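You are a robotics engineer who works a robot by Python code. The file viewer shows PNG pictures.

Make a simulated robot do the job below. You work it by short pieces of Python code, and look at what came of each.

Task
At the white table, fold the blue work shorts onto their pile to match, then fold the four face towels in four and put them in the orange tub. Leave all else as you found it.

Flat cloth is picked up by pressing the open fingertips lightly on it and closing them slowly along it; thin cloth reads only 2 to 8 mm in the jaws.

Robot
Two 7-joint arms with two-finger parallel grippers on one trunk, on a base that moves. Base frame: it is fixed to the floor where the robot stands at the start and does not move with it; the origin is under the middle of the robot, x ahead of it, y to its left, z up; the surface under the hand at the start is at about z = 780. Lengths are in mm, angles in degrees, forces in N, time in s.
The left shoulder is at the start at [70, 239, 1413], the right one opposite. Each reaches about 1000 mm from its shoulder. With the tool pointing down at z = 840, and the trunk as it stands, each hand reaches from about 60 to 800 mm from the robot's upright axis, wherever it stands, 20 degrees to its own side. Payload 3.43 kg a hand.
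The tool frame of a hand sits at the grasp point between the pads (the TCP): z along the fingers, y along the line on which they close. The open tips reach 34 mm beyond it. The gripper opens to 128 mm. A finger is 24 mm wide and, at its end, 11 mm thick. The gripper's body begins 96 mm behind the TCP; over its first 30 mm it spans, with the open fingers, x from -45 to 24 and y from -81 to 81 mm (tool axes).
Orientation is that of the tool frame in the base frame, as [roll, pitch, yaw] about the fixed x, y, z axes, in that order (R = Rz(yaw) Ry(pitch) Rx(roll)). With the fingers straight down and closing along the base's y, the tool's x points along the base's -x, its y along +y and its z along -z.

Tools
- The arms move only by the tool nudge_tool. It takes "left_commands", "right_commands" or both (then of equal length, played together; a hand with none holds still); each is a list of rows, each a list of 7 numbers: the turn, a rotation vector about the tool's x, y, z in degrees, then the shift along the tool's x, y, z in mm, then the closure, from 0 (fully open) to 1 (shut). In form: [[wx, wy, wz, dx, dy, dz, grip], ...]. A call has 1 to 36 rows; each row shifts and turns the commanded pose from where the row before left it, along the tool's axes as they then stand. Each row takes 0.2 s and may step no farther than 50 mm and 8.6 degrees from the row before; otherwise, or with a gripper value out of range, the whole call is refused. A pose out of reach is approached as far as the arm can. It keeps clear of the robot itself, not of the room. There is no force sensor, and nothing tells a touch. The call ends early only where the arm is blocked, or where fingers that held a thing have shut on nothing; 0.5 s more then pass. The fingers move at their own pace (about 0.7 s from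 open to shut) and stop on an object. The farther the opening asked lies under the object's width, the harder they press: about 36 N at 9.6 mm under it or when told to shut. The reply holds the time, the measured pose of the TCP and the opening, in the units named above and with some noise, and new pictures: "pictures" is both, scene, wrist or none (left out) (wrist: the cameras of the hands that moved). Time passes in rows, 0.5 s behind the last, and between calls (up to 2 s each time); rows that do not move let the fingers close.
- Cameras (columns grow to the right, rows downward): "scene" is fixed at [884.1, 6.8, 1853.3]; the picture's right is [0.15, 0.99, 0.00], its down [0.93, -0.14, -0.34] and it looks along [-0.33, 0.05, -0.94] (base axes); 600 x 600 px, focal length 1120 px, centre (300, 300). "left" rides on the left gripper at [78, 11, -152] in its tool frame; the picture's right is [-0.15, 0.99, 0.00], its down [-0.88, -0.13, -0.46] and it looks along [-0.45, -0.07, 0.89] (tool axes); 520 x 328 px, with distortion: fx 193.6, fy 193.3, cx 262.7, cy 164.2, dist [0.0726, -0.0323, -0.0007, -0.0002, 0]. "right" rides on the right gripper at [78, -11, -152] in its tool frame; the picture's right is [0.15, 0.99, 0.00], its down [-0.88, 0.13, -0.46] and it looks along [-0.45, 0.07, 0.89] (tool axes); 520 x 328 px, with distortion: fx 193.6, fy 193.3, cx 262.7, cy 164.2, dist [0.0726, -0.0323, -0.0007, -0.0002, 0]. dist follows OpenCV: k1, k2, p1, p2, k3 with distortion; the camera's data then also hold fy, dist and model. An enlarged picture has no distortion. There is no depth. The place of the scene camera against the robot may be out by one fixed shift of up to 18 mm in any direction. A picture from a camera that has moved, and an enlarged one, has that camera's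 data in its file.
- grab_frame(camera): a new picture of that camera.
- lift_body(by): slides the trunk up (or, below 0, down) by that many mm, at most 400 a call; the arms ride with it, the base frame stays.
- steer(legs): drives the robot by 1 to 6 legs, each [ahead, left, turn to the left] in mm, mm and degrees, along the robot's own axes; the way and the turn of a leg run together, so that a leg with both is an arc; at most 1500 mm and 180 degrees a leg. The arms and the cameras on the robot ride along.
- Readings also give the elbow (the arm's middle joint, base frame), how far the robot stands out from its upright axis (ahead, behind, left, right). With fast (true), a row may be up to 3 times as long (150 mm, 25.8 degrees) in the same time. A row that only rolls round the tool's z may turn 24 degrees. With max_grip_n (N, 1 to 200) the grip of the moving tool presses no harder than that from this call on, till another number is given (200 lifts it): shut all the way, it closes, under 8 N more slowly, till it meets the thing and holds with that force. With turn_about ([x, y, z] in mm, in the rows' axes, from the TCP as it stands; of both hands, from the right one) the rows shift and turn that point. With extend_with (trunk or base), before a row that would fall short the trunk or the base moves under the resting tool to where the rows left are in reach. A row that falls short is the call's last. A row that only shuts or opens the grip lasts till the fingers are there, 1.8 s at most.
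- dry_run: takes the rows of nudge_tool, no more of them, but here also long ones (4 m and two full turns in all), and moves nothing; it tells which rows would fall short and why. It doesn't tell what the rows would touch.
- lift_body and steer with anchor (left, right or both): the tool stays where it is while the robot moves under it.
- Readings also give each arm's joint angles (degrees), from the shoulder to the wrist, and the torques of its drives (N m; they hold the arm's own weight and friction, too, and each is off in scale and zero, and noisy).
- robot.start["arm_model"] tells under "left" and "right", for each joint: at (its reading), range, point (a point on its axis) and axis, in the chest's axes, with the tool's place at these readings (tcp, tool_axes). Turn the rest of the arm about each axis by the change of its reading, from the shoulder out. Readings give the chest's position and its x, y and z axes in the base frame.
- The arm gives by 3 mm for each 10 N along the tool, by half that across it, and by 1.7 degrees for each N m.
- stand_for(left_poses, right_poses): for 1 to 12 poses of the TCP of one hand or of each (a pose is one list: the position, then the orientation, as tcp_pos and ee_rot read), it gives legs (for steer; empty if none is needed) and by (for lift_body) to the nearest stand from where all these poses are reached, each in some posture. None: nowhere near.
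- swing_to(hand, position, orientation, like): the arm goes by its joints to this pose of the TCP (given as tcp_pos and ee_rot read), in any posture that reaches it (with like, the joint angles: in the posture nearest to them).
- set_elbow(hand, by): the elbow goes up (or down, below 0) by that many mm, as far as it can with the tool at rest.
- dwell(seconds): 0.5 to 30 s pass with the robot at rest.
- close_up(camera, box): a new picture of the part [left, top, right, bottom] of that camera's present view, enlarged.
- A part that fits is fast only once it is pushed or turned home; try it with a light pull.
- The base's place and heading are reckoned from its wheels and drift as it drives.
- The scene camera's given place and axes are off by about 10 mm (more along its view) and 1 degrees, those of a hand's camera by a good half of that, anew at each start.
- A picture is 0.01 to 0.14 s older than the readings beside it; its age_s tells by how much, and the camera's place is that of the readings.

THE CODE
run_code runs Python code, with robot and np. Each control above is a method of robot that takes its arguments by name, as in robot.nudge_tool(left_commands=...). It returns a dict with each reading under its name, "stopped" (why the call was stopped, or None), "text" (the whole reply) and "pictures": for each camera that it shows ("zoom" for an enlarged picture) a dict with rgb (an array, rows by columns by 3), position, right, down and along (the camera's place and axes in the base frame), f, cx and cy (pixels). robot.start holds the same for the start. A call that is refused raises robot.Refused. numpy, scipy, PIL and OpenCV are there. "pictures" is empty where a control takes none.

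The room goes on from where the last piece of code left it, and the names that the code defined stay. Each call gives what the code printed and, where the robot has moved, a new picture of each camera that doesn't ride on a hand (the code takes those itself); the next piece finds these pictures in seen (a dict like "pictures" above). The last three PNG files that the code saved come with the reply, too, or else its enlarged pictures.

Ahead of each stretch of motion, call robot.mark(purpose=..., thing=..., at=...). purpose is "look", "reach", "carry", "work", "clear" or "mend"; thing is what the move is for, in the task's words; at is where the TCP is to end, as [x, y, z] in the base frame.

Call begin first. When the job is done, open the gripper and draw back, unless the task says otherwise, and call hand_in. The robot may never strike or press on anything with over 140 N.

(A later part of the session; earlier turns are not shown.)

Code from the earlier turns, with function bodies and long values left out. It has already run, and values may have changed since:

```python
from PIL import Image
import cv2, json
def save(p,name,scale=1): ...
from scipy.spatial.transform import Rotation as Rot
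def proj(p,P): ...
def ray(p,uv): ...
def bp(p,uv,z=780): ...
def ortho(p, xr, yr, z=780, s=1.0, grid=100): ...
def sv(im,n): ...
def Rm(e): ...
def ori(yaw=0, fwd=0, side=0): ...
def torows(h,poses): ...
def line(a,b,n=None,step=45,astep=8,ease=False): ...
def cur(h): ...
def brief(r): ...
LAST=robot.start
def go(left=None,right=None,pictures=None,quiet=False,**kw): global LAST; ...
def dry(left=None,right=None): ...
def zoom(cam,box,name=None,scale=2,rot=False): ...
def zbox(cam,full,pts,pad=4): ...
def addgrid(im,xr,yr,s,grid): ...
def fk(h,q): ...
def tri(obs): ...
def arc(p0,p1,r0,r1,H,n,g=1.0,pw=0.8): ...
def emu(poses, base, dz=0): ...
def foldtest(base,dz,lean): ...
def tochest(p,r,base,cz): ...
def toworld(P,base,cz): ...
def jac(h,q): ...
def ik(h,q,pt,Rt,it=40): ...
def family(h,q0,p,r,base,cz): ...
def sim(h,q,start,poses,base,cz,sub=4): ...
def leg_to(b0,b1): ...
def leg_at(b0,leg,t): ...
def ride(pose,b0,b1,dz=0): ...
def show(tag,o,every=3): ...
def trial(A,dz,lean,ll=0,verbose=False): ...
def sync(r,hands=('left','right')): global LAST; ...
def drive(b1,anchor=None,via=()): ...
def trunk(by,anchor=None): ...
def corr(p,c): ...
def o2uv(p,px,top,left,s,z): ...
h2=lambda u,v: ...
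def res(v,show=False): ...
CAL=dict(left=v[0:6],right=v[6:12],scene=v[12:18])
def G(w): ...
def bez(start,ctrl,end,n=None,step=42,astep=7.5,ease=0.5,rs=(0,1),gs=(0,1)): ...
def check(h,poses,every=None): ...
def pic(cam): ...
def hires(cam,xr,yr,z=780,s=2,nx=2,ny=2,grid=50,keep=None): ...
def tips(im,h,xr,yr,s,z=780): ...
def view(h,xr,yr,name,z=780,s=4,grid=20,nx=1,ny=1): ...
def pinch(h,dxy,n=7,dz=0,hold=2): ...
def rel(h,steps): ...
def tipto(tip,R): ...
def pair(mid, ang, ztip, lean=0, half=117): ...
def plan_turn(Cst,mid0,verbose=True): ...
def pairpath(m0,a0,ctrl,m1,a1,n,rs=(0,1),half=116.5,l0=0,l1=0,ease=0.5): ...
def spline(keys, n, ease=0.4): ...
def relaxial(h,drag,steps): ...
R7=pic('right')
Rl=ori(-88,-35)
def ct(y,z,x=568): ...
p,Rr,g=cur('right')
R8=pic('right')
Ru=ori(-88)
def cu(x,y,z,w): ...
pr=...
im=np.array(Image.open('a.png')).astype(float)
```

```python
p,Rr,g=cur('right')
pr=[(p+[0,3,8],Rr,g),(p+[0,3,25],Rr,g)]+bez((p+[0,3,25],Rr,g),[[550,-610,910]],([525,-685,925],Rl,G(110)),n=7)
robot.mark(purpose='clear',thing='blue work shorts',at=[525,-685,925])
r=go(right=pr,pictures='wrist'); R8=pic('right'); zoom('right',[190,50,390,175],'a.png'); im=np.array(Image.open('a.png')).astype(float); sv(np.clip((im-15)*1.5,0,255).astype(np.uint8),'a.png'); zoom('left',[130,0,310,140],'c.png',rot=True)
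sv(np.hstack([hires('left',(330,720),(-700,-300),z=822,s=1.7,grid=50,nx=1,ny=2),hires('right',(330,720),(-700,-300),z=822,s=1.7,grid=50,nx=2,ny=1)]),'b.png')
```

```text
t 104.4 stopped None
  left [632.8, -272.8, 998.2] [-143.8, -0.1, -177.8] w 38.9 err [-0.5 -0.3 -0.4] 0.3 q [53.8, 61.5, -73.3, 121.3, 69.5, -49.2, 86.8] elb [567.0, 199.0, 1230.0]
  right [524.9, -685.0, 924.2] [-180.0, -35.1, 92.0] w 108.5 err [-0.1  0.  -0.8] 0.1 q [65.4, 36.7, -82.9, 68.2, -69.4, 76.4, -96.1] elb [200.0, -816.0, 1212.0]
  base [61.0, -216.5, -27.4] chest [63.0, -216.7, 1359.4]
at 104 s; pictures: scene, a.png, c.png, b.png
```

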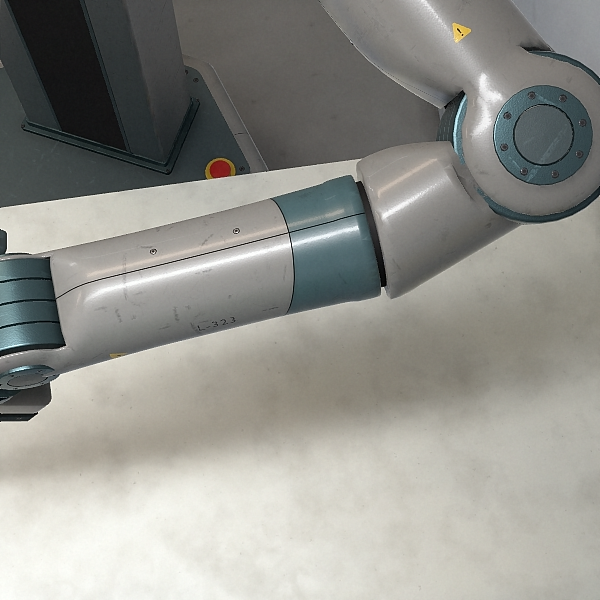

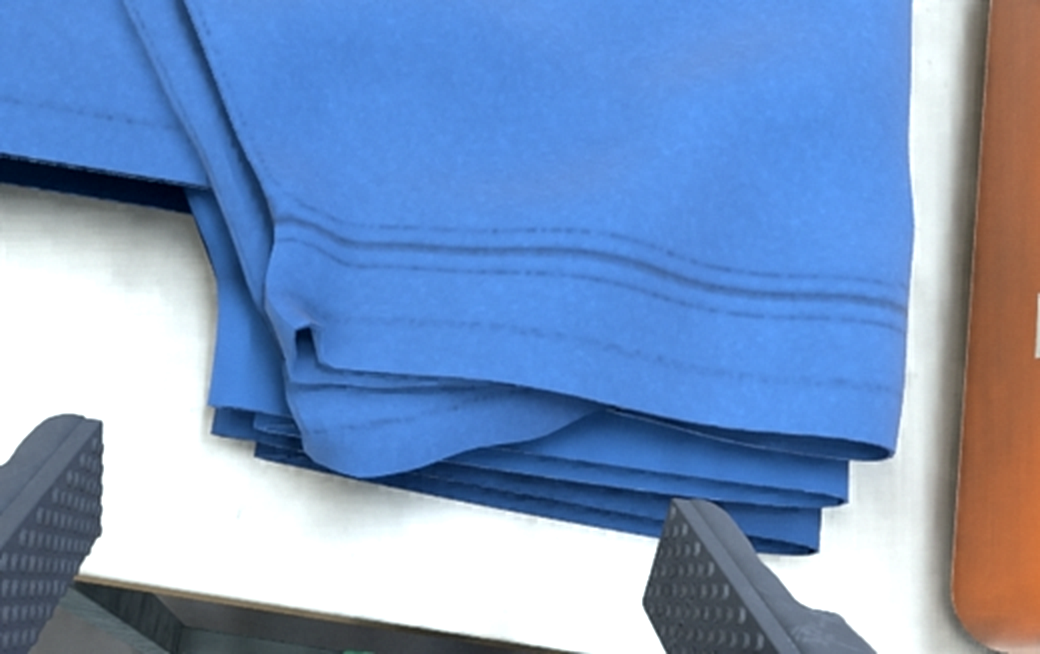

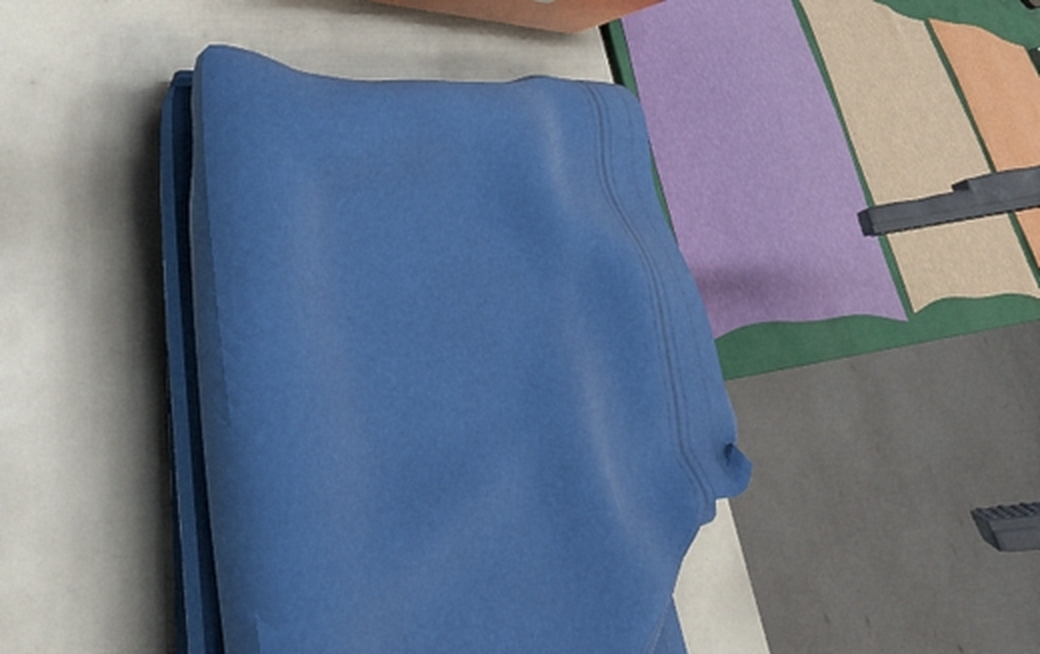

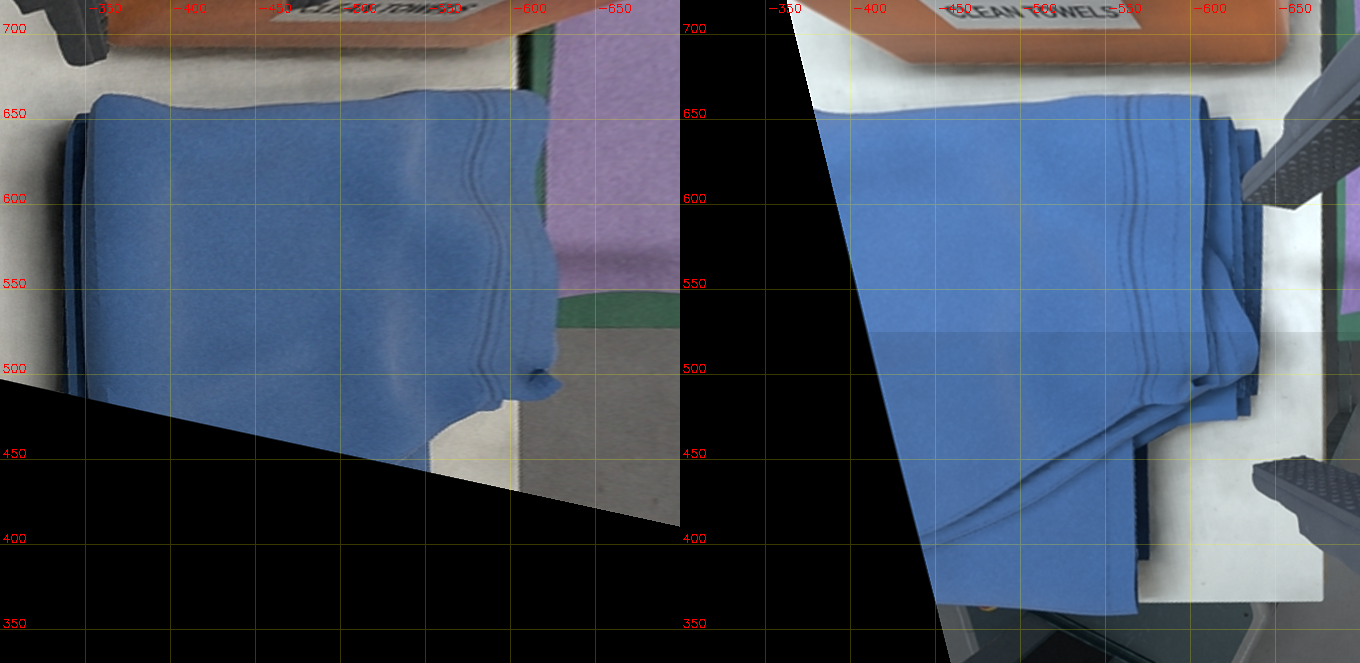

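```python
def TO(pitch,cam,az=0):
    # fingers lean toward azimuth az by pitch from straight down (90 = level); cam=+1: camera on the +y side
    return ori(az-90,0,pitch) if cam>0 else ori(az+90,0,-pitch)
def hp(tip,R,g=1.0): return (tipto(tip,R),R,g)
S1=(140,-260,0); cz=1358
def cyc(h,cam,yt,yf,q0,base=S1,az=0):
    a=hp([895,yt,1125],TO(118,cam,az)); 
    keys=[hp([780,yt,1150],TO(100,cam,az)),hp([640,(yt+yf)/2,1130],TO(60,cam)),hp([500,yf,1060],TO(25,cam)),hp([620,yf,920],TO(25,cam)),hp([500,yf,800],TO(48,cam))]
    P=[]; s=a
    for k in keys: P+=line(s,k); s=k
    pt,Rt=tochest(a[0],a[1],base,cz); q,e,pts=ik(h,q0,pt,Rt,300)
    o=sim(h,q,a,P,base,cz,sub=2); Q=np.array([x[0] for x in o]); E=np.array([x[2][3] for x in o])
    print(h,cam,'e0',round(e),'q0',q.round().astype(int),'elb0',toworld(pts[3],base,cz).round(),'maxe',round(max(x[1] for x in o)),'maxstep',np.abs(np.diff(Q,axis=0)).max().round())
    print('      min',Q.min(0).round().astype(int),'max',Q.max(0).round().astype(int),'end',Q[-1].round().astype(int),'elb z min',E[:,2].min().round(),'y',E[:,1].min().round(),E[:,1].max().round())
    return q
for cam in(1,-1):
    for q0 in([30,15,-30,80,20,20,90*-cam],[45,25,-55,80,-40,40,90*-cam],[45,25,-55,80,130,-40,0]):
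        cyc('left',cam,-215,-25,q0)
for cam in(1,-1):
    for q0 in([30,15,-30,80,20,20,90*cam],[45,25,-55,80,-40,40,90*cam],[45,25,-55,80,-40,40,-90*cam],[45,25,-55,80,130,-40,0]):
        cyc('right',cam,-425,-235,q0)
```

```text
left 1 e0 0 q0 [  11  -17   -8   87   10   19 -118] elb0 [ 321. -153.  966.] maxe 155 maxstep 81.0
      min [ -38  -23  -22  100  -39 -111 -163] max [ 11 -19  16 143  50   6 -86] end [ -38  -20   15  131   19  -47 -124] elb z min 957.0 y -198.0 -159.0
left 1 e0 0 q0 [  11  -21   -4   87   -6   19 -106] elb0 [ 317. -174.  972.] maxe 155 maxstep 79.0
      min [ -38  -23  -22  100  -39 -111 -170] max [ 11 -20  16 143  55   6 -95] end [ -38  -20   15  131   19  -47 -124] elb z min 959.0 y -199.0 -159.0
left 1 e0 8 q0 [ 11 -21  -2  87 164 -19  84] elb0 [ 316. -177.  973.] maxe 155 maxstep 63.0
      min [-35 -23 -23 101 141  -6  61] max [ 11  25  16 143 164 111 133] end [-35  25 -21 131 156  50 133] elb z min 947.0 y -199.0 148.0
left -1 e0 0 q0 [ 11 -17  -8  87  10  19  62] elb0 [ 321. -153.  966.] maxe 155 maxstep 131.0
      min [ -13  -23  -63  100    9    6 -119] max [ 11  64  16 143 164 111  58] end [ -8  49 -63 131 144  71  -7] elb z min 945.0 y -198.0 352.0
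left -1 e0 0 q0 [ 11 -21  -4  87  -6  19  74] elb0 [ 317. -174.  972.] maxe 181 maxstep 141.0
      min [ -13  -23  -60  100   -7    6 -119] max [ 11  65  16 143 164 111  73] end [-11  48 -60 131 144  70  -9] elb z min 941.0 y -198.0 358.0
left -1 e0 0 q0 [ 11 -22  -3  87 -10  19  78] elb0 [ 316. -181.  975.] maxe 155 maxstep 142.0
      min [ -13  -23  -81  100   -7    6 -119] max [ 15  59  16 143 164 111  73] end [  6  52 -81 131 144  78   3] elb z min 942.0 y -199.0 329.0
right 1 e0 0 q0 [10 -5 -5 93 15 14 69] elb0 [ 319. -458.  946.] maxe 69 maxstep 28.0
      min [ -24  -21  -54  106  -52 -114   64] max [ 18   0   0 143  15   1 138] end [-24   0 -48 116 -52 -64 138] elb z min 940.0 y -471.0 -329.0
right 1 e0 0 q0 [10 -8 -2 93  0 14 82] elb0 [ 318. -441.  947.] maxe 69 maxstep 28.0
      min [ -25  -22  -54  106  -52 -114   75] max [ 19  -1  -3 143  -1   1 138] end [-25  -1 -48 116 -52 -64 138] elb z min 938.0 y -469.0 -327.0
right 1 e0 0 q0 [  62   31 -108   93  -61  -90 -148] elb0 [ 542. -694. 1171.] maxe 44 maxstep 50.0
      min [  53   -4 -136  106  -57 -114 -171] max [ 104   40  -96  143   64  -91 -121] end [  53   -4 -136  116    7 -114 -131] elb z min 1086.0 y -751.0 -447.0
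right 1 e0 0 q0 [ 12 -22  15  93 120 -24 -49] elb0 [ 323. -349.  973.] maxe 69 maxstep 27.0
      min [-25 -21 -54 106 113  -2 -84] max [ 19  14  -1 143 150 114 -33] end [-25  -1 -48 116 128  64 -42] elb z min 936.0 y -587.0 -327.0
right -1 e0 0 q0 [  11   -5   -5   93   15   14 -111] elb0 [ 319. -458.  946.] maxe 69 maxstep 23.0
      min [ -25  -22  -54  106  -52 -113 -116] max [ 19  -1   0 143  15   1 -42] end [-25  -1 -48 116 -52 -64 -42] elb z min 940.0 y -469.0 -327.0
right -1 e0 0 q0 [ 10  -8  -2  93   0  14 -98] elb0 [ 318. -441.  947.] maxe 69 maxstep 23.0
      min [ -25  -23  -54  106  -52 -114 -104] max [ 19  -1  -3 143  -1   1 -42] end [-25  -1 -48 116 -52 -64 -42] elb z min 938.0 y -469.0 -326.0
right -1 e0 0 q0 [  62   31 -108   93  -61  -90   32] elb0 [ 542. -694. 1171.] maxe 70 maxstep 25.0
      min [ -24  -20 -108  106  -57 -114  -83] max [ 63  40 -33 143 -23 -64  25] end [-24   0 -49 116 -52 -64 -42] elb z min 944.0 y -751.0 -330.0
right -1 e0 0 q0 [ 10 -10   1  93 164 -14  96] elb0 [ 317. -422.  950.] maxe 69 maxstep 17.0
      min [-25 -21 -54 106 128  -1  87] max [ 10  -1  -3 143 164 113 138] end [-25  -1 -48 116 128  64 138] elb z min 932.0 y -469.0 -327.0
at 104 s; pictures: none, as the robot has not moved
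```

```python
def cyc(h,cam,yt,yf,q0,base,az=0,xf=560,cz=1358):
    a=hp([895,yt,1125],TO(118,cam,az)); 
    keys=[hp([790,yt,1150],TO(100,cam,az)),hp([660,(yt+yf)/2,1110],TO(55,cam)),hp([xf,yf,1050],TO(10,cam)),hp([xf+125,yf,920],TO(15,cam)),hp([xf,yf,800],TO(45,cam))]
    P=[]; s=a
    for k in keys: P+=line(s,k); s=k
    pt,Rt=tochest(a[0],a[1],base,cz); q,e,pts=ik(h,q0,pt,Rt,300)
    o=sim(h,q,a,P,base,cz,sub=2); Q=np.array([x[0] for x in o]); E=np.array([x[2][3] for x in o])
    print(h,yt,'e0',round(e),'q0',q.round().astype(int),'elb0',toworld(pts[3],base,cz).round(),'maxe',round(max(x[1] for x in o)),'maxstep',np.abs(np.diff(Q,axis=0)).max().round())
    print('      min',Q.min(0).round().astype(int),'max',Q.max(0).round().astype(int),'end',Q[-1].round().astype(int),'elb z min',E[:,2].min().round(),'y',E[:,1].min().round(),E[:,1].max().round())
    return q
base=(50,-250,0)
for q0 in([55,30,-70,80,-30,40,-30],[35,15,-40,80,-30,40,-30]):
  for yt in(-215,95,-505):
    cyc('left',-1,yt,-25,q0,base); cyc('right',1,yt-210,-235,q0,base)
```

```text
left -215 e0 0 q0 [  81   -2 -146   67  -19  -99 -122] elb0 [ 536.  -43. 1266.] maxe 34 maxstep 17.0
      min [  71    1 -145   83  -16 -108 -171] max [ 119   37 -131  138   72  -42 -126] end [  71   34 -142  121   -7  -80 -138] elb z min 1214.0 y -24.0 231.0
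right -425 e0 0 q0 [  82   14 -146   76  -29  -99 -119] elb0 [ 532. -572. 1278.] maxe 0 maxstep 23.0
      min [  77  -10 -147   90  -27 -104 -172] max [ 106   22 -111  135   86  -38 -118] end [  77   -9 -147  108   24  -84 -118] elb z min 1240.0 y -632.0 -399.0
left 95 e0 0 q0 [  83   29 -147   74  -41  -93 -109] elb0 [ 494.  184. 1283.] maxe 19 maxstep 17.0
      min [  71   26 -147   89  -42  -92 -171] max [ 126   51 -141  140   73  -38 -116] end [  71   34 -142  121   -7  -80 -137] elb z min 1215.0 y 162.0 312.0
right -115 e0 0 q0 [  72  -22 -146   38  -11  -87 -128] elb0 [ 482. -314. 1213.] maxe 0 maxstep 24.0
      min [  77  -18 -147   60   -6 -104 -172] max [ 105   15  -99  120   87  -36 -118] end [  77   -9 -147  108   24  -84 -118] elb z min 1240.0 y -567.0 -337.0
left -505 e0 104 q0 [  54  -21  -77   18  -97  -60 -127] elb0 [ 437. -193. 1136.] maxe 25 maxstep 33.0
      min [  50  -22 -144   42  -65 -110 -172] max [ 123   38  -77  133   74  -40 -138] end [  70   34 -141  121   -7  -80 -138] elb z min 1118.0 y -203.0 233.0
right -715 e0 0 q0 [  26   26   -7   65 -163  -28  -80] elb0 [ 317. -673. 1025.] maxe 167 maxstep 67.0
      min [   6   -3 -136   81 -164  -13 -107] max [  75   55   19  142 -112  105   49] end [  70    0 -136  108 -163   89   49] elb z min 950.0 y -835.0 -464.0
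left -215 e0 0 q0 [ 27 -10 -19  67  40  30  44] elb0 [337. -92. 998.] maxe 136 maxstep 85.0
      min [  -6  -23  -41   83   43   10 -116] max [ 27  44  18 138 164 113  31] end [ -6  44 -41 121 164  65 -25] elb z min 950.0 y -170.0 273.0
right -425 e0 0 q0 [ 25   4 -18  76  47  25  50] elb0 [ 325. -513.  983.] maxe 110 maxstep 25.0
      min [ -10  -23  -33   90  -36 -115   29] max [ 27  -4   9 135  50   7 121] end [-10 -10 -33 108 -36 -64 121] elb z min 941.0 y -459.0 -310.0
left 95 e0 0 q0 [ 25  23 -20  74  51  28  65] elb0 [ 318.  147. 1012.] maxe 132 maxstep 25.0
      min [ -13  -23   -7   89  -27 -114   43] max [ 29  18  25 140  57  10  76] end [-13 -22  17 121   4 -60  60] elb z min 948.0 y -168.0 121.0
right -115 e0 0 q0 [ 41 -20 -41  38  60  54  36] elb0 [ 398. -324. 1078.] maxe 123 maxstep 22.0
      min [-10 -23 -39  60  67  35 -80] max [ 30 -10 -14 121 161 111  17] end [-10 -10 -33 108 144  64 -60] elb z min 941.0 y -399.0 -303.0
left -505 e0 119 q0 [ 58 -22 -82  18 106  56  44] elb0 [ 449. -200. 1161.] maxe 127 maxstep 120.0
      min [  -5  -23 -101   35  105   68 -117] max [ 52  56  21 134 162 113  21] end [  40   56 -101  128  162   81   11] elb z min 960.0 y -206.0 325.0
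right -715 e0 0 q0 [ 29  35 -26  65  49  34  81] elb0 [ 319. -721. 1058.] maxe 134 maxstep 23.0
      min [  -1  -12  -46   81  -32 -112   58] max [ 30  36  22 141  61  20 136] end [ -1   1 -46 108 -32 -74 136] elb z min 930.0 y -733.0 -383.0
at 104 s; pictures: none, as the robot has not moved
```

```python
def cyc2(h,cam,yt,yf,q0,base,az=0,xf=560,cz=1358,azf=0,up=118):
    fold=[hp([xf,yf,1050],TO(10,cam,azf)),hp([xf+125,yf,920],TO(15,cam,azf)),hp([xf,yf,800],TO(45,cam,azf))]
    keys=[fold[0],hp([660,(yt+yf)/2,1090],TO(60,cam,(az+azf)/2)),hp([800,yt,1070],TO(up,cam,az)),hp([895,yt,1125],TO(up,cam,az)),hp([790,yt,1150],TO(100,cam,az)),hp([660,(yt+yf)/2,1110],TO(55,cam,(az+azf)/2))]+fold
    P=[]; s=keys[0]; idx=[]
    for k in keys[1:]: P+=line(s,k); s=k; idx.append(len(P)-1)
    pt,Rt=tochest(keys[0][0],keys[0][1],base,cz); q,e,pts=ik(h,q0,pt,Rt,300)
    o=sim(h,q,keys[0],P,base,cz,sub=2); Q=np.array([x[0] for x in o]); E=np.array([x[2][3] for x in o])
    print(h,cam,yt,'q0',q.round().astype(int),'grasp',Q[idx[2]].round().astype(int),E[idx[2]].round(),'maxe',round(max(x[1] for x in o)),'maxstep',np.abs(np.diff(Q,axis=0)).max().round())
    print('      min',Q.min(0).round().astype(int),'max',Q.max(0).round().astype(int),'end',Q[-1].round().astype(int),'elb z min',E[:,2].min().round(),'y',E[:,1].min().round(),E[:,1].max().round())
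base=(50,-250,0)
for yt in(-215,95):
    cyc2('left',-1,yt,-25,[80,30,-95,110,-100,90,-10],base); cyc2('left',-1,yt,-25,[80,30,-95,110,80,-90,160],base); cyc2('left',1,yt,-25,[80,30,-95,110,80,-90,-10],base); cyc2('right',1,yt-210,-235,[80,20,-95,110,-100,90,-10],base)
```

```text
left -1 -215 q0 [  85   51  -91  130 -106   86  -10] grasp [  93  -10 -140   76 -162  101   53] [ 537. -106. 1356.] maxe 155 maxstep 41.0
      min [  64  -11 -147   76 -163   36   -5] max [ 126   49  -92  139 -100  115   60] end [  70   40 -122  121 -163   74   19] elb z min 1209.0 y -112.0 292.0
left -1 -215 q0 [ 84  51 -91 130  74 -87 170] grasp [ 26   1 -32  85 -86 -31 172] [332. -23. 986.] maxe 121 maxstep 26.0
      min [ -13  -23  -82   85  -86 -114   60] max [ 73  49  21 139  64 -12 172] end [-13 -22  17 121   4 -60  60] elb z min 945.0 y -174.0 289.0
left 1 -215 q0 [ 85  51 -91 130  74 -86 -10] grasp [  68    9 -115   67  -47  -88   40] [ 510.   27. 1188.] maxe 0 maxstep 15.0
      min [  43    9 -118   67  -52 -100  -23] max [ 84  51 -88 139  74 -71  40] end [  43   47 -102  121  -11  -74   11] elb z min 1125.0 y 27.0 300.0
right 1 -425 q0 [  85   15  -91  116 -105   92   10] grasp [  96    1 -140   85 -160  102   57] [ 547. -473. 1377.] maxe 200 maxstep 18.0
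      min [  76   -7 -144   85 -160   50    6] max [115  24 -93 135 -92 115  62] end [  76   -7 -144  108 -157   85   59] elb z min 1229.0 y -632.0 -417.0
left -1 95 q0 [  85   51  -91  130 -106   86  -10] grasp [  28   28  -29   74 -116  -33 -122] [ 324.  174. 1030.] maxe 147 maxstep 69.0
      min [   4  -20 -146   74 -163  -80 -172] max [125  64  29 141  74  85  -1] end [  70   34 -142  121   -7  -80 -138] elb z min 934.0 y -139.0 361.0
left -1 95 q0 [ 84  51 -91 130  74 -87 170] grasp [ 28  -6  29  74 -63  33 143] [343. -42. 994.] maxe 0 maxstep 33.0
      min [   3   -9  -91   74  -74 -115  142] max [ 84  62  31 141  66  37 172] end [ 14  45 -64 121 -12 -69 166] elb z min 940.0 y -62.0 354.0
left 1 95 q0 [ 85  51 -91 130  74 -86 -10] grasp [ 58  41 -94  74 -72 -68  55] [ 407.  249. 1174.] maxe 0 maxstep 15.0
      min [  46   41 -106   74  -76  -85  -21] max [ 86  64 -92 141  74 -65  55] end [  46   47 -106  121  -11  -75   14] elb z min 1132.0 y 249.0 361.0
right 1 -115 q0 [  85   15  -91  116 -105   92   10] grasp [  90  -22 -145   63 -163   92   51] [ 508. -311. 1331.] maxe 109 maxstep 15.0
      min [  72  -22 -145   63 -164   57    3] max [109  14 -93 121 -95 107  57] end [  72   -2 -139  108 -161   88   52] elb z min 1203.0 y -561.0 -311.0
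at 104 s; pictures: none, as the robot has not moved
```

```python
b=LAST['robot x, y, heading']; cz=LAST['chest position'][2]
tR=hp([620,-690,1110],TO(100,-1,0)); tL=hp([620,-470,1110],TO(100,1,0))
for q0 in([65,30,-95,90,-45,-80,40],[55,40,-85,90,-60,-80,50]):
    pt,Rt=tochest(tR[0],tR[1],b,cz); qR,e,pts=ik('right',q0,pt,Rt,300); print(qR.round(),e,toworld(pts[3],b,cz).round())
qa=np.array(LAST['right_joint angles'])
for t in np.linspace(0,1,9):
    p,Rr_,pts,_=fk('right',qa+(qR-qa)*t); print(toworld(p,b,cz).round(),(Rot.from_euler('z',b[2],degrees=True).apply(Rr_[:,2])).round(2),toworld(pts[3],b,cz).round())
pl=bez(cur('left'),[[590,-330,1080]],tL); check('left',pl)
```

```text
[  68.   49. -111.  109.  -66.  -56.   45.] 0.024734599076093062 [ 117. -859. 1239.]
[  61.   51. -101.  109.  -67.  -51.   42.] 0.008314278418200979 [  97. -855. 1213.]
[ 523. -686.  929.] [-0.01  0.57 -0.82] [ 200. -817. 1214.]
[ 558. -673.  923.] [ 0.2   0.56 -0.8 ] [ 188. -823. 1213.]
[ 589. -662.  928.] [ 0.41  0.53 -0.74] [ 175. -829. 1212.]
[ 613. -654.  944.] [ 0.59  0.5  -0.63] [ 163. -834. 1211.]
[ 628. -649.  968.] [ 0.75  0.45 -0.49] [ 150. -839. 1211.]
[ 633. -650.  999.] [ 0.87  0.37 -0.33] [ 137. -843. 1211.]
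[ 628. -656. 1034.] [ 0.95  0.27 -0.15] [ 123. -847. 1211.]
[ 611. -669. 1070.] [0.99 0.15 0.02] [ 110. -851. 1212.]
[ 582. -688. 1104.] [0.98 0.   0.17] [  97. -855. 1213.]
left rows 25 maxerr 58 elbow min [ 490. -374. 1231.] max [ 652.  192. 1416.] qend [ 102.  -23. -146.  105.   54. -115.   75.]
at 104 s; pictures: none, as the robot has not moved
```

```python
S1=(55,-420,0)
tL=ride(hp([660,-470,1110],TO(98,1,-8),G(60)),S1,b); tR=ride(hp([660,-700,1110],TO(98,-1,0),G(60)),S1,b); print(tL[0],tR[0])
pt,Rt=tochest(tR[0],tR[1],b,cz); qR,e,pts=ik('right',[62,40,-100,90,-60,-70,45],pt,Rt,300); print(qR.round(),e,toworld(pts[3],b,cz).round())
for t in np.linspace(0,1,7):
    p,Rr_,pts,_=fk('right',qa+(qR-qa)*t); print(toworld(p,b,cz).round(),(Rot.from_euler('z',b[2],degrees=True).apply(Rr_[:,2])).round(2),toworld(pts[3],b,cz).round())
pl=bez(cur('left'),[[610,-380,1060]],tL); o=check('left',pl); show('L',o,4); dry(pl)
```

```text
[ 547.67368781 -519.80775503 1105.26811457] [ 439.38041056 -728.01465846 1105.26811457]
[  55.   58. -106.  130.  -56.  -86.   20.] 0.012670098653755056 [  34. -861. 1206.]
[ 523. -686.  929.] [-0.01  0.57 -0.82] [ 200. -817. 1214.]
[ 570. -651.  924.] [ 0.33  0.58 -0.75] [ 174. -828. 1208.]
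[ 598. -625.  947.] [ 0.63  0.54 -0.56] [ 146. -837. 1204.]
[ 601. -618.  989.] [ 0.85  0.41 -0.32] [ 119. -845. 1202.]
[ 575. -636. 1036.] [ 0.98  0.19 -0.09] [  90. -852. 1201.]
[ 520. -675. 1077.] [ 0.99 -0.11  0.08] [  62. -857. 1203.]
[ 435. -726. 1105.] [ 0.88 -0.46  0.14] [  34. -861. 1206.]
left rows 27 maxerr 38 elbow min [ 536. -329. 1064.] max [ 638.  192. 1397.] qend [ 45.  16. -93. 116. -53. -91.  -6.]
L 0 e 0 q [ 54  61 -74 123  66 -52  88] elb [ 572  192 1230]
L 4 e 0 q [ 59  54 -77 129  50 -67  92] elb [ 598  142 1222]
L 8 e 0 q [ 64  42 -84 133  34 -88  89] elb [ 627   53 1216]
L 12 e 0 q [  70   27  -98  133   18 -106   80] elb [ 638  -55 1222]
L 16 e 0 q [  89    7 -127  128   18 -114   89] elb [ 624 -209 1333]
L 20 e 11 q [  99  -13 -145  122   24 -115   91] elb [ 544 -327 1397]
L 24 e 37 q [  96  -11 -145  117    8 -115   65] elb [ 554 -318 1378]
L 26 e 0 q [ 45  16 -93 116 -53 -91  -6] elb [ 536  -98 1064]
left hand would fall short: row 22, 23, 24, 26 (row 22: joint 3, 6 at its end (1 is at the shoulder); short by 9.0 mm and 6.0 degrees; another posture of the arm reaches the last pose; with extend_with the robot looks for a place from which the rows are in reach)
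at 104 s; pictures: scene
```

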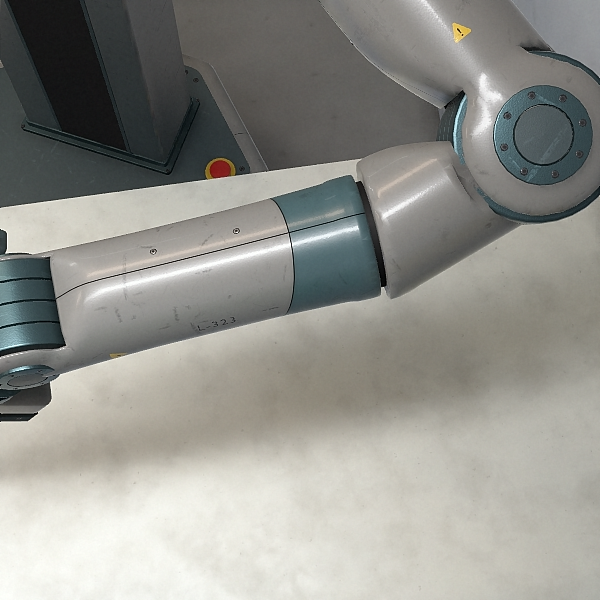

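```python
for n,uv in dict(bin=(68,465),box1=(58,182),box2=(0,350),foot=(455,357)).items():
    print(n,[bp(R7,h2(*uv),z).round() for z in(0,300)])
sv(ortho(R7,(-1200,700),(-1500,300),z=0,s=0.45,grid=200),'a.png')
tL=ride(hp([640,115,1110],TO(98,1,0),G(60)),(0,0,0),b); tR=ride(hp([640,-115,1110],TO(98,-1,0),G(60)),(0,0,0),b); print(tL[0],tR[0])
pt,Rt=tochest(tR[0],tR[1],b,cz); qR,e,pts=ik('right',[55,40,-100,100,-45,-80,25],pt,Rt,300); print(qR.round(),e,toworld(pts[3],b,cz).round())
for t in np.linspace(0,1,7):
    p,Rr_,pts,_=fk('right',qa+(qR-qa)*t); print(toworld(p,b,cz).round(),(Rot.from_euler('z',b[2],degrees=True).apply(Rr_[:,2])).round(2),toworld(pts[3],b,cz).round())
pl=bez(cur('left'),[[660,-300,1030]],tL); o=check('left',pl); show('L',o,4); dry(pl)
```

```text
bin [array([ -476., -1052.,     0.]), array([-210., -957.,  300.])]
box1 [array([-720., -359.,    0.]), array([-386., -455.,  300.])]
box2 [array([-722., -812.,    0.]), array([-388., -783.,  300.])]
foot [array([ 380., -649.,    0.]), array([ 412., -665.,  300.])]
[ 652.23286402 -393.4345738  1105.26811457] [ 546.38691352 -597.63211238 1105.26811457]
[  55.   33. -101.  122.  -49.  -96.    7.] 0.00023695240826717012 [ 187. -785. 1140.]
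[ 523. -686.  929.] [-0.01  0.57 -0.82] [ 200. -817. 1214.]
[ 600. -611.  934.] [ 0.35  0.62 -0.71] [ 199. -812. 1201.]
[ 651. -551.  972.] [ 0.65  0.6  -0.47] [ 198. -807. 1189.]
[ 671. -520. 1026.] [ 0.86  0.47 -0.18] [ 196. -802. 1176.]
[ 659. -523. 1075.] [0.97 0.22 0.05] [ 193. -796. 1164.]
[ 616. -553. 1102.] [ 0.98 -0.11  0.16] [ 190. -790. 1152.]
[ 542. -595. 1105.] [ 0.88 -0.46  0.14] [ 187. -785. 1140.]
left rows 27 maxerr 0 elbow min [ 572.  -83. 1218.] max [ 646.  194. 1252.] qend [  77.   23. -130.  122.  -34. -114.   28.]
L 0 e 0 q [ 54  61 -74 122  67 -51  87] elb [ 572  194 1231]
L 4 e 0 q [ 59  56 -76 127  53 -65  89] elb [ 593  158 1231]
L 8 e 0 q [ 64  48 -83 131  37 -84  85] elb [ 619   97 1229]
L 12 e 0 q [  69   38  -95  132   20 -101   75] elb [ 637   24 1231]
L 16 e 0 q [  74   30 -110  131    2 -112   63] elb [ 645  -41 1243]
L 20 e 0 q [  71   27 -115  127  -20 -115   41] elb [ 637  -55 1219]
L 24 e 0 q [  76   24 -126  124  -31 -115   31] elb [ 643  -76 1242]
L 26 e 0 q [  77   23 -130  122  -34 -114   28] elb [ 645  -83 1252]
every row is in reach
at 104 s; pictures: scene, a.png
```

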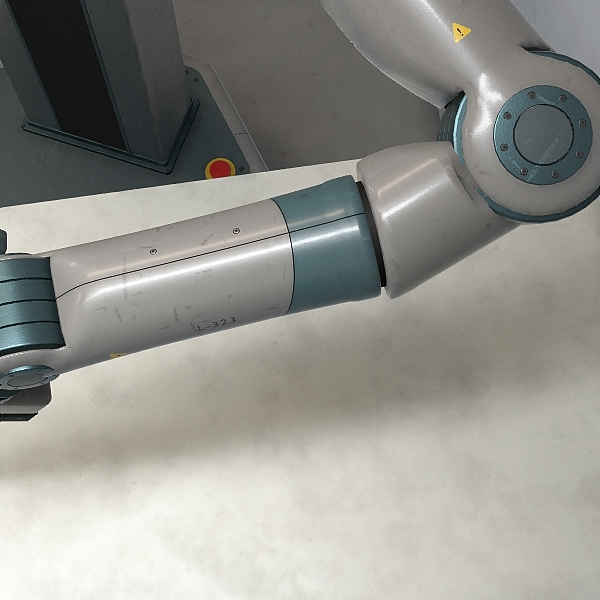

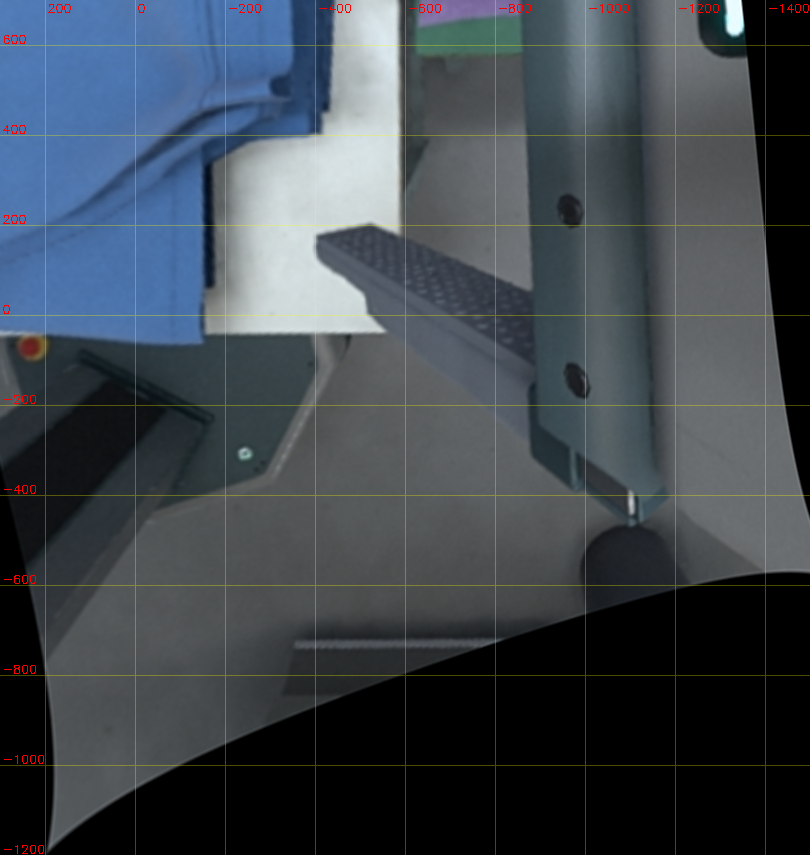

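```python
robot.mark(purpose='reach',thing='face towels',at=tL[0].tolist())
p,Rr,g=cur('right'); pr=bez(cur('right'),[],(p+[-20,0,80],Rr,G(60)),n=len(pl))
r=go(pl,pr)
qa=np.array(LAST['right_joint angles'])
for t in np.linspace(0,1,7):
    p,Rr_,pts,_=fk('right',qa+(qR-qa)*t); print(toworld(p,b,cz).round(),(Rot.from_euler('z',b[2],degrees=True).apply(Rr_[:,2])).round(2))
robot.mark(purpose='reach',thing='face towels',at=tR[0].tolist())
r=robot.swing_to(hand='right',position=tR[0].tolist(),orientation=tR[1].as_euler('xyz',degrees=True).tolist(),like=qR.tolist())
sync(r,('right',)); brief(r)
L9=pic('left'); R9=pic('right')
def upright(p,name,s=2):
    # turn the picture so that up is up
    ang=np.degrees(np.arctan2(-p['right'][2],-p['down'][2])); k=int(round(ang/90))%4
    im=np.ascontiguousarray(np.rot90(p['rgb'],-k)); im=cv2.resize(im,None,fx=s,fy=s,interpolation=cv2.INTER_CUBIC)
    if name: sv(im,name)
    return im
sv(np.hstack([upright(L9,None),upright(R9,None)]),'a.png')
```

```text
t 111.1 stopped None
  left [652.3, -393.4, 1105.6] [82.0, 0.1, 62.9] w 59.7 err [0.1 0.  0.3] 0.3 q [68.4, 28.9, -117.5, 122.2, -41.3, -106.6, 17.5] elb [630.0, -35.0, 1203.0]
  right [504.8, -684.9, 1004.5] [179.8, -35.2, 92.4] w 60.5 err [-0.2  0.1 -0.5] 0.4 q [71.3, 42.8, -83.2, 79.8, -67.0, 78.6, -88.8] elb [173.0, -843.0, 1256.0]
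  base [61.0, -216.6, -27.4] chest [62.7, -217.8, 1359.8]
[ 502. -685. 1009.] [-0.01  0.57 -0.82]
[ 577. -604. 1004.] [ 0.33  0.65 -0.68]
[ 629. -543. 1030.] [ 0.63  0.65 -0.43]
[ 654. -514. 1069.] [ 0.84  0.52 -0.15]
[ 648. -520. 1103.] [0.96 0.26 0.07]
[ 611. -553. 1115.] [ 0.98 -0.09  0.17]
[ 542. -595. 1105.] [ 0.88 -0.46  0.14]
Traceback (most recent call last):
  File "code73", line 9, in <module>
    r=robot.swing_to(hand='right',position=tR[0].tolist(),orientation=tR[1].as_euler('xyz',degrees=True).tolist(),like=qR.tolist())
Refused: it found no way there; nothing moved
at 111 s; pictures: scene
```

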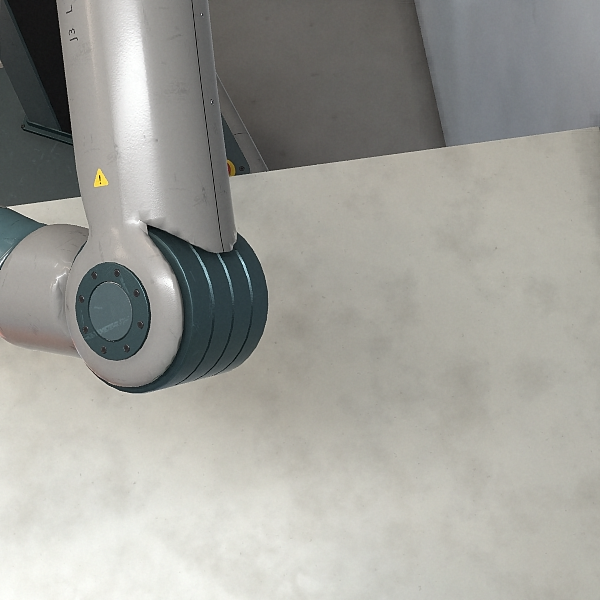

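```python
tR=ride(hp([630,-250,1110],TO(98,-1,0),G(60)),(0,0,0),b)
pt,Rt=tochest(tR[0],tR[1],b,cz); qR,e,pts=ik('right',[55,45,-100,110,-50,-80,20],pt,Rt,300); print(qR.round(),e,toworld(pts[3],b,cz).round())
for t in np.linspace(0,1,7):
    p,Rr_,pts,_=fk('right',qa+(qR-qa)*t); print(toworld(p,b,cz).round(),(Rot.from_euler('z',b[2],degrees=True).apply(Rr_[:,2])).round(2))
def upright(p,name,s=2):
    ang=np.degrees(np.arctan2(-p['right'][2],-p['down'][2])); k=int(round(ang/90))%4
    im=np.ascontiguousarray(np.rot90(p['rgb'],-k)); im=cv2.resize(im,None,fx=s,fy=s,interpolation=cv2.INTER_CUBIC)
    if name: sv(im,name)
    return im
robot.mark(purpose='reach',thing='face towels',at=tR[0].tolist())
r=robot.swing_to(hand='right',position=tR[0].tolist(),orientation=tR[1].as_euler('xyz',degrees=True).tolist(),like=qR.tolist())
sync(r,('right',)); brief(r)
L9=pic('left'); R9=pic('right')
sv(np.hstack([upright(L9,None),upright(R9,None)]),'a.png')
```

```text
[  54.   53. -101.  127.  -53.  -85.   17.] 0.0019855241573540944 [  63. -850. 1187.]
[ 502. -685. 1009.] [-0.01  0.57 -0.82]
[ 555. -635.  998.] [ 0.32  0.63 -0.71]
[ 591. -602. 1013.] [ 0.62  0.6  -0.5 ]
[ 605. -595. 1044.] [ 0.84  0.47 -0.26]
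[ 591. -616. 1076.] [ 0.97  0.23 -0.04]
[ 547. -659. 1098.] [ 0.99 -0.1   0.1 ]
[ 471. -711. 1105.] [ 0.88 -0.46  0.14]
Traceback (most recent call last):
  File "code74", line 12, in <module>
    r=robot.swing_to(hand='right',position=tR[0].tolist(),orientation=tR[1].as_euler('xyz',degrees=True).tolist(),like=qR.tolist())
Refused: it found no way there; nothing moved
at 111 s; pictures: scene
```

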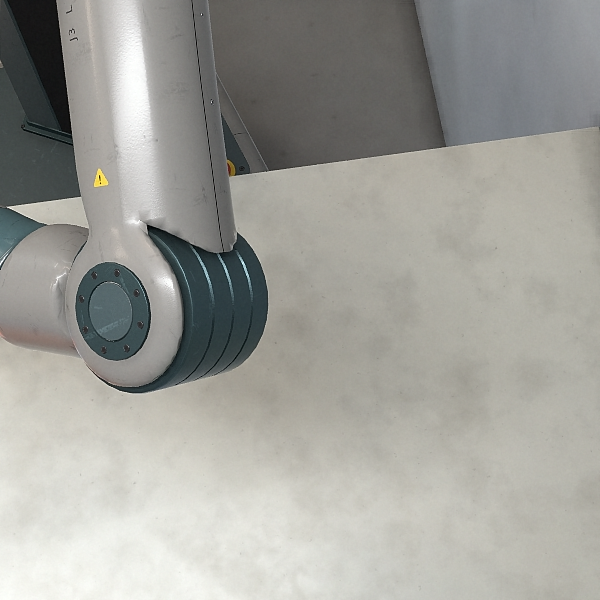

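```python
def fkw(h,q):
    b=LAST['robot x, y, heading']; p,R,pts,_=fk(h,q); Q=Rot.from_euler('z',b[2],degrees=True)
    return Q.apply(p+[8,0,0])+[b[0],b[1],LAST['chest position'][2]], Q*Rot.from_matrix(R)
def jpath(h,q1,n,g):
    q0=np.array(LAST[h+'_joint angles']); p0,r0=fkw(h,q0); dp=cur(h)[0]-p0; dr=cur(h)[1]*r0.inv(); out=[]
    for i in range(1,n+1):
        t=i/n; t=0.7*t+0.3*t*t*(3-2*t); p,R=fkw(h,q0+(np.array(q1)-q0)*t); out.append((p+dp,dr*R,g))
    print('offset',dp.round(1),np.degrees(dr.magnitude()).round(2)); return out
tR=ride(hp([640,-140,1110],TO(98,-1,0),G(60)),(0,0,0),b)
pt,Rt=tochest(tR[0],tR[1],b,cz); qR,e,pts=ik('right',[62,35,-108,120,-45,-96,10],pt,Rt,300); print(qR.round(),e)
pr=jpath('right',qR,27,G(60)); rows=np.array(torows('right',pr)); print(np.linalg.norm(rows[:,:3],axis=1).max(),np.linalg.norm(rows[:,3:6],axis=1).max())
o=check('right',pr); show('R',o,2); dry(right=pr)
```

```text
[  60.   36. -108.  124.  -47.  -98.   12.] 0.0015345998962196328
offset [-1.5  2.9 -4.4] 0.53
8.055189017229699 20.885077397060467
right rows 27 maxerr 0 elbow min [  71. -843.  936.] max [ 175. -306. 1249.] qend [  -8.  -23.    0.  124. -163.   21.   52.]
R 0 e 0 q [ 70  42 -83  81 -67  74 -85] elb [ 173 -843 1249]
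R 2 e 0 q [ 68  42 -81  84 -68  65 -78] elb [ 173 -839 1236]
R 4 e 0 q [ 65  41 -80  87 -69  54 -70] elb [ 172 -834 1221]
R 6 e 0 q [ 62  40 -79  90 -70  43 -61] elb [ 170 -828 1205]
R 8 e 0 q [ 60  40 -79  94 -73  30 -50] elb [ 167 -823 1191]
R 10 e 0 q [ 59  40 -81  97 -79  16 -34] elb [ 167 -820 1185]
R 12 e 0 q [  49   38  -71  101 -113   11    5] elb [ 150 -799 1136]
R 14 e 0 q [  32   30  -48  105 -131   18   19] elb [ 119 -733 1047]
R 16 e 0 q [  20   20  -33  108 -141   22   28] elb [  98 -653  986]
R 18 e 0 q [  11   10  -22  112 -148   24   34] elb [  84 -566  951]
R 20 e 0 q [   5    0  -14  115 -153   25   38] elb [  76 -483  936]
R 22 e 0 q [   0  -10   -7  118 -156   24   42] elb [  73 -408  938]
R 24 e 0 q [  -4  -18   -2  121 -158   23   45] elb [  73 -346  951]
R 26 e 0 q [  -8  -23    0  124 -163   21   52] elb [  71 -306  964]
every row is in reach
at 111 s; pictures: scene
```

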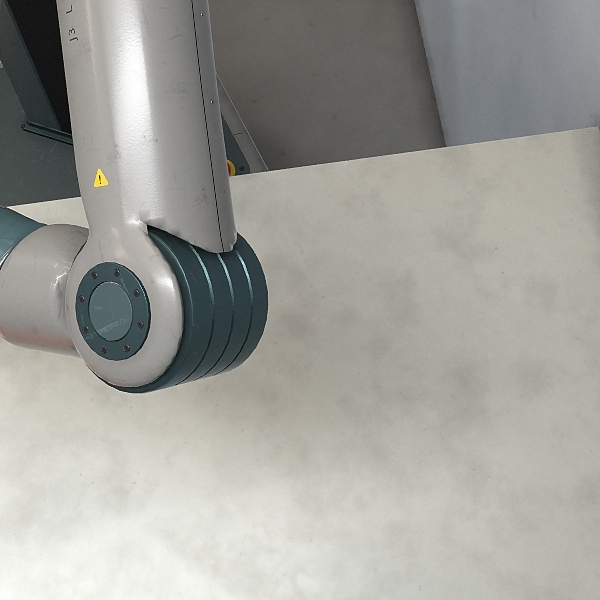

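```python
qa=np.array(LAST['right_joint angles']); done=False
for t in(0.9,0.75,0.62,0.55):
    qm=qa+(qR-qa)*t; p,Rq=fkw('right',qm); print(t,qm.round(),p.round())
    try:
        robot.mark(purpose='reach',thing='face towels',at=p.tolist())
        r=robot.swing_to(hand='right',position=p.tolist(),orientation=Rq.as_euler('xyz',degrees=True).tolist(),like=qm.tolist()); done=True; break
    except robot.Refused as e: print(e)
if done: sync(r,('right',)); brief(r)
```

```text
0.9 [  61.   36. -105.  119.  -49.  -81.    2.] [ 582. -592. 1111.]
it found no way there; nothing moved
0.75 [  63.   37. -102.  113.  -52.  -54.  -13.] [ 631. -554. 1108.]
t 115.8 stopped None
  left [652.5, -392.8, 1105.0] [82.0, 0.1, 62.9] w 59.7 err [ 0.3  0.6 -0.3] 0.3 q [68.4, 28.9, -117.5, 122.1, -41.3, -106.6, 17.6] elb [630.0, -35.0, 1203.0]
  right [630.9, -553.4, 1107.4] [-82.2, -37.8, -90.1] w 60.5 err [0. 0. 0.] 0.0 q [64.3, 37.3, -102.7, 112.7, -51.7, -54.9, -12.6] elb [189.0, -815.0, 1197.0]
  base [61.0, -216.6, -27.4] chest [62.6, -217.1, 1359.5]
at 116 s; pictures: scene
```

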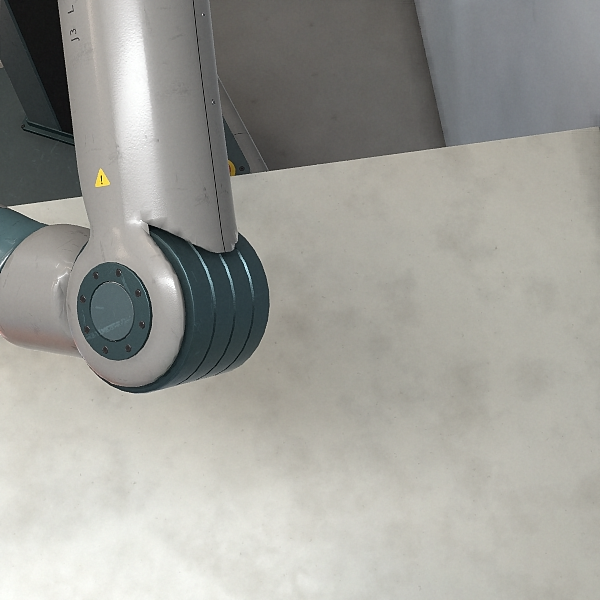

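```python
L9=pic('left'); R9=pic('right')
def wall(cam,yr,zr,x=895,s=1.2,nz=1,ny=2,grid=50,full=None,keep=None):
    # front view of the plane x=const: left=+y, up=+z
    ys=np.arange(yr[1],yr[0],-1/s); zs=np.arange(zr[1],zr[0],-1/s); Z,Y=np.meshgrid(zs,ys,indexing='ij'); P=np.stack([np.full_like(Z,x),Y,Z],-1)
    def rm(p):
        uv=np.nan_to_num(proj(p,P),nan=-100).astype(np.float32); H,W=p['rgb'].shape[:2]
        return cv2.remap(np.ascontiguousarray(p['rgb']),uv[...,0],uv[...,1],cv2.INTER_CUBIC),(uv[...,0]>1)&(uv[...,0]<W-2)&(uv[...,1]>1)&(uv[...,1]<H-2)
    f=full or pic(cam); out,_=rm(f)
    if full is None:
        ye=np.linspace(yr[1],yr[0],ny+1); ze=np.linspace(zr[1],zr[0],nz+1)
        for i in range(nz):
            for j in range(ny):
                pts=[[x,y,z] for y in np.linspace(*ye[j:j+2],4) for z in np.linspace(*ze[i:i+2],4)]
                try: p=corr(robot.close_up(camera=cam,box=zbox(cam,f,pts))['pictures']['zoom'],CAL[cam])
                except Exception as e: continue
                if keep is not None: keep.append(p)
                im,m=rm(p); m&=(Y<=ye[j])&(Y>=ye[j+1])&(Z<=ze[i])&(Z>=ze[i+1]); out[m]=im[m]
    return addgrid(out,zr,yr,s,grid) if grid else out
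sv(np.hstack([upright(L9,None),upright(R9,None)]),'a.png')
KR9=[];KL9=[]
sv(wall('right',(-850,150),(950,1450),ny=3,keep=KR9),'b.png'); sv(wall('left',(-1000,-200),(950,1450),ny=3,keep=KL9),'c.png')
```

```text
Traceback (most recent call last):
  File "code77", line 20, in <module>
    sv(np.hstack([upright(L9,None),upright(R9,None)]),'a.png')
       ~~~~~~~~~^^^^^^^^^^^^^^^^^^^^^^^^^^^^^^^^^^^^^
ValueError: all the input array dimensions except for the concatenation axis must match exactly, but along dimension 0, the array at index 0 has size 1040 and the array at index 1 has size 656
at 116 s; pictures: none, as the robot has not moved
```

```python
upright(R9,'a.png')
KR9=[];KL9=[]
sv(wall('right',(-850,150),(950,1450),ny=3,keep=KR9),'b.png'); sv(wall('left',(-1000,-200),(950,1450),ny=3,keep=KL9),'c.png')
print(R9['position'],L9['position'])
```

```text
[ 478.86278315 -616.97165774 1146.11155106] [ 559.78110367 -255.52960541 1093.73647489]
at 116 s; pictures: a.png, b.png, c.png
```

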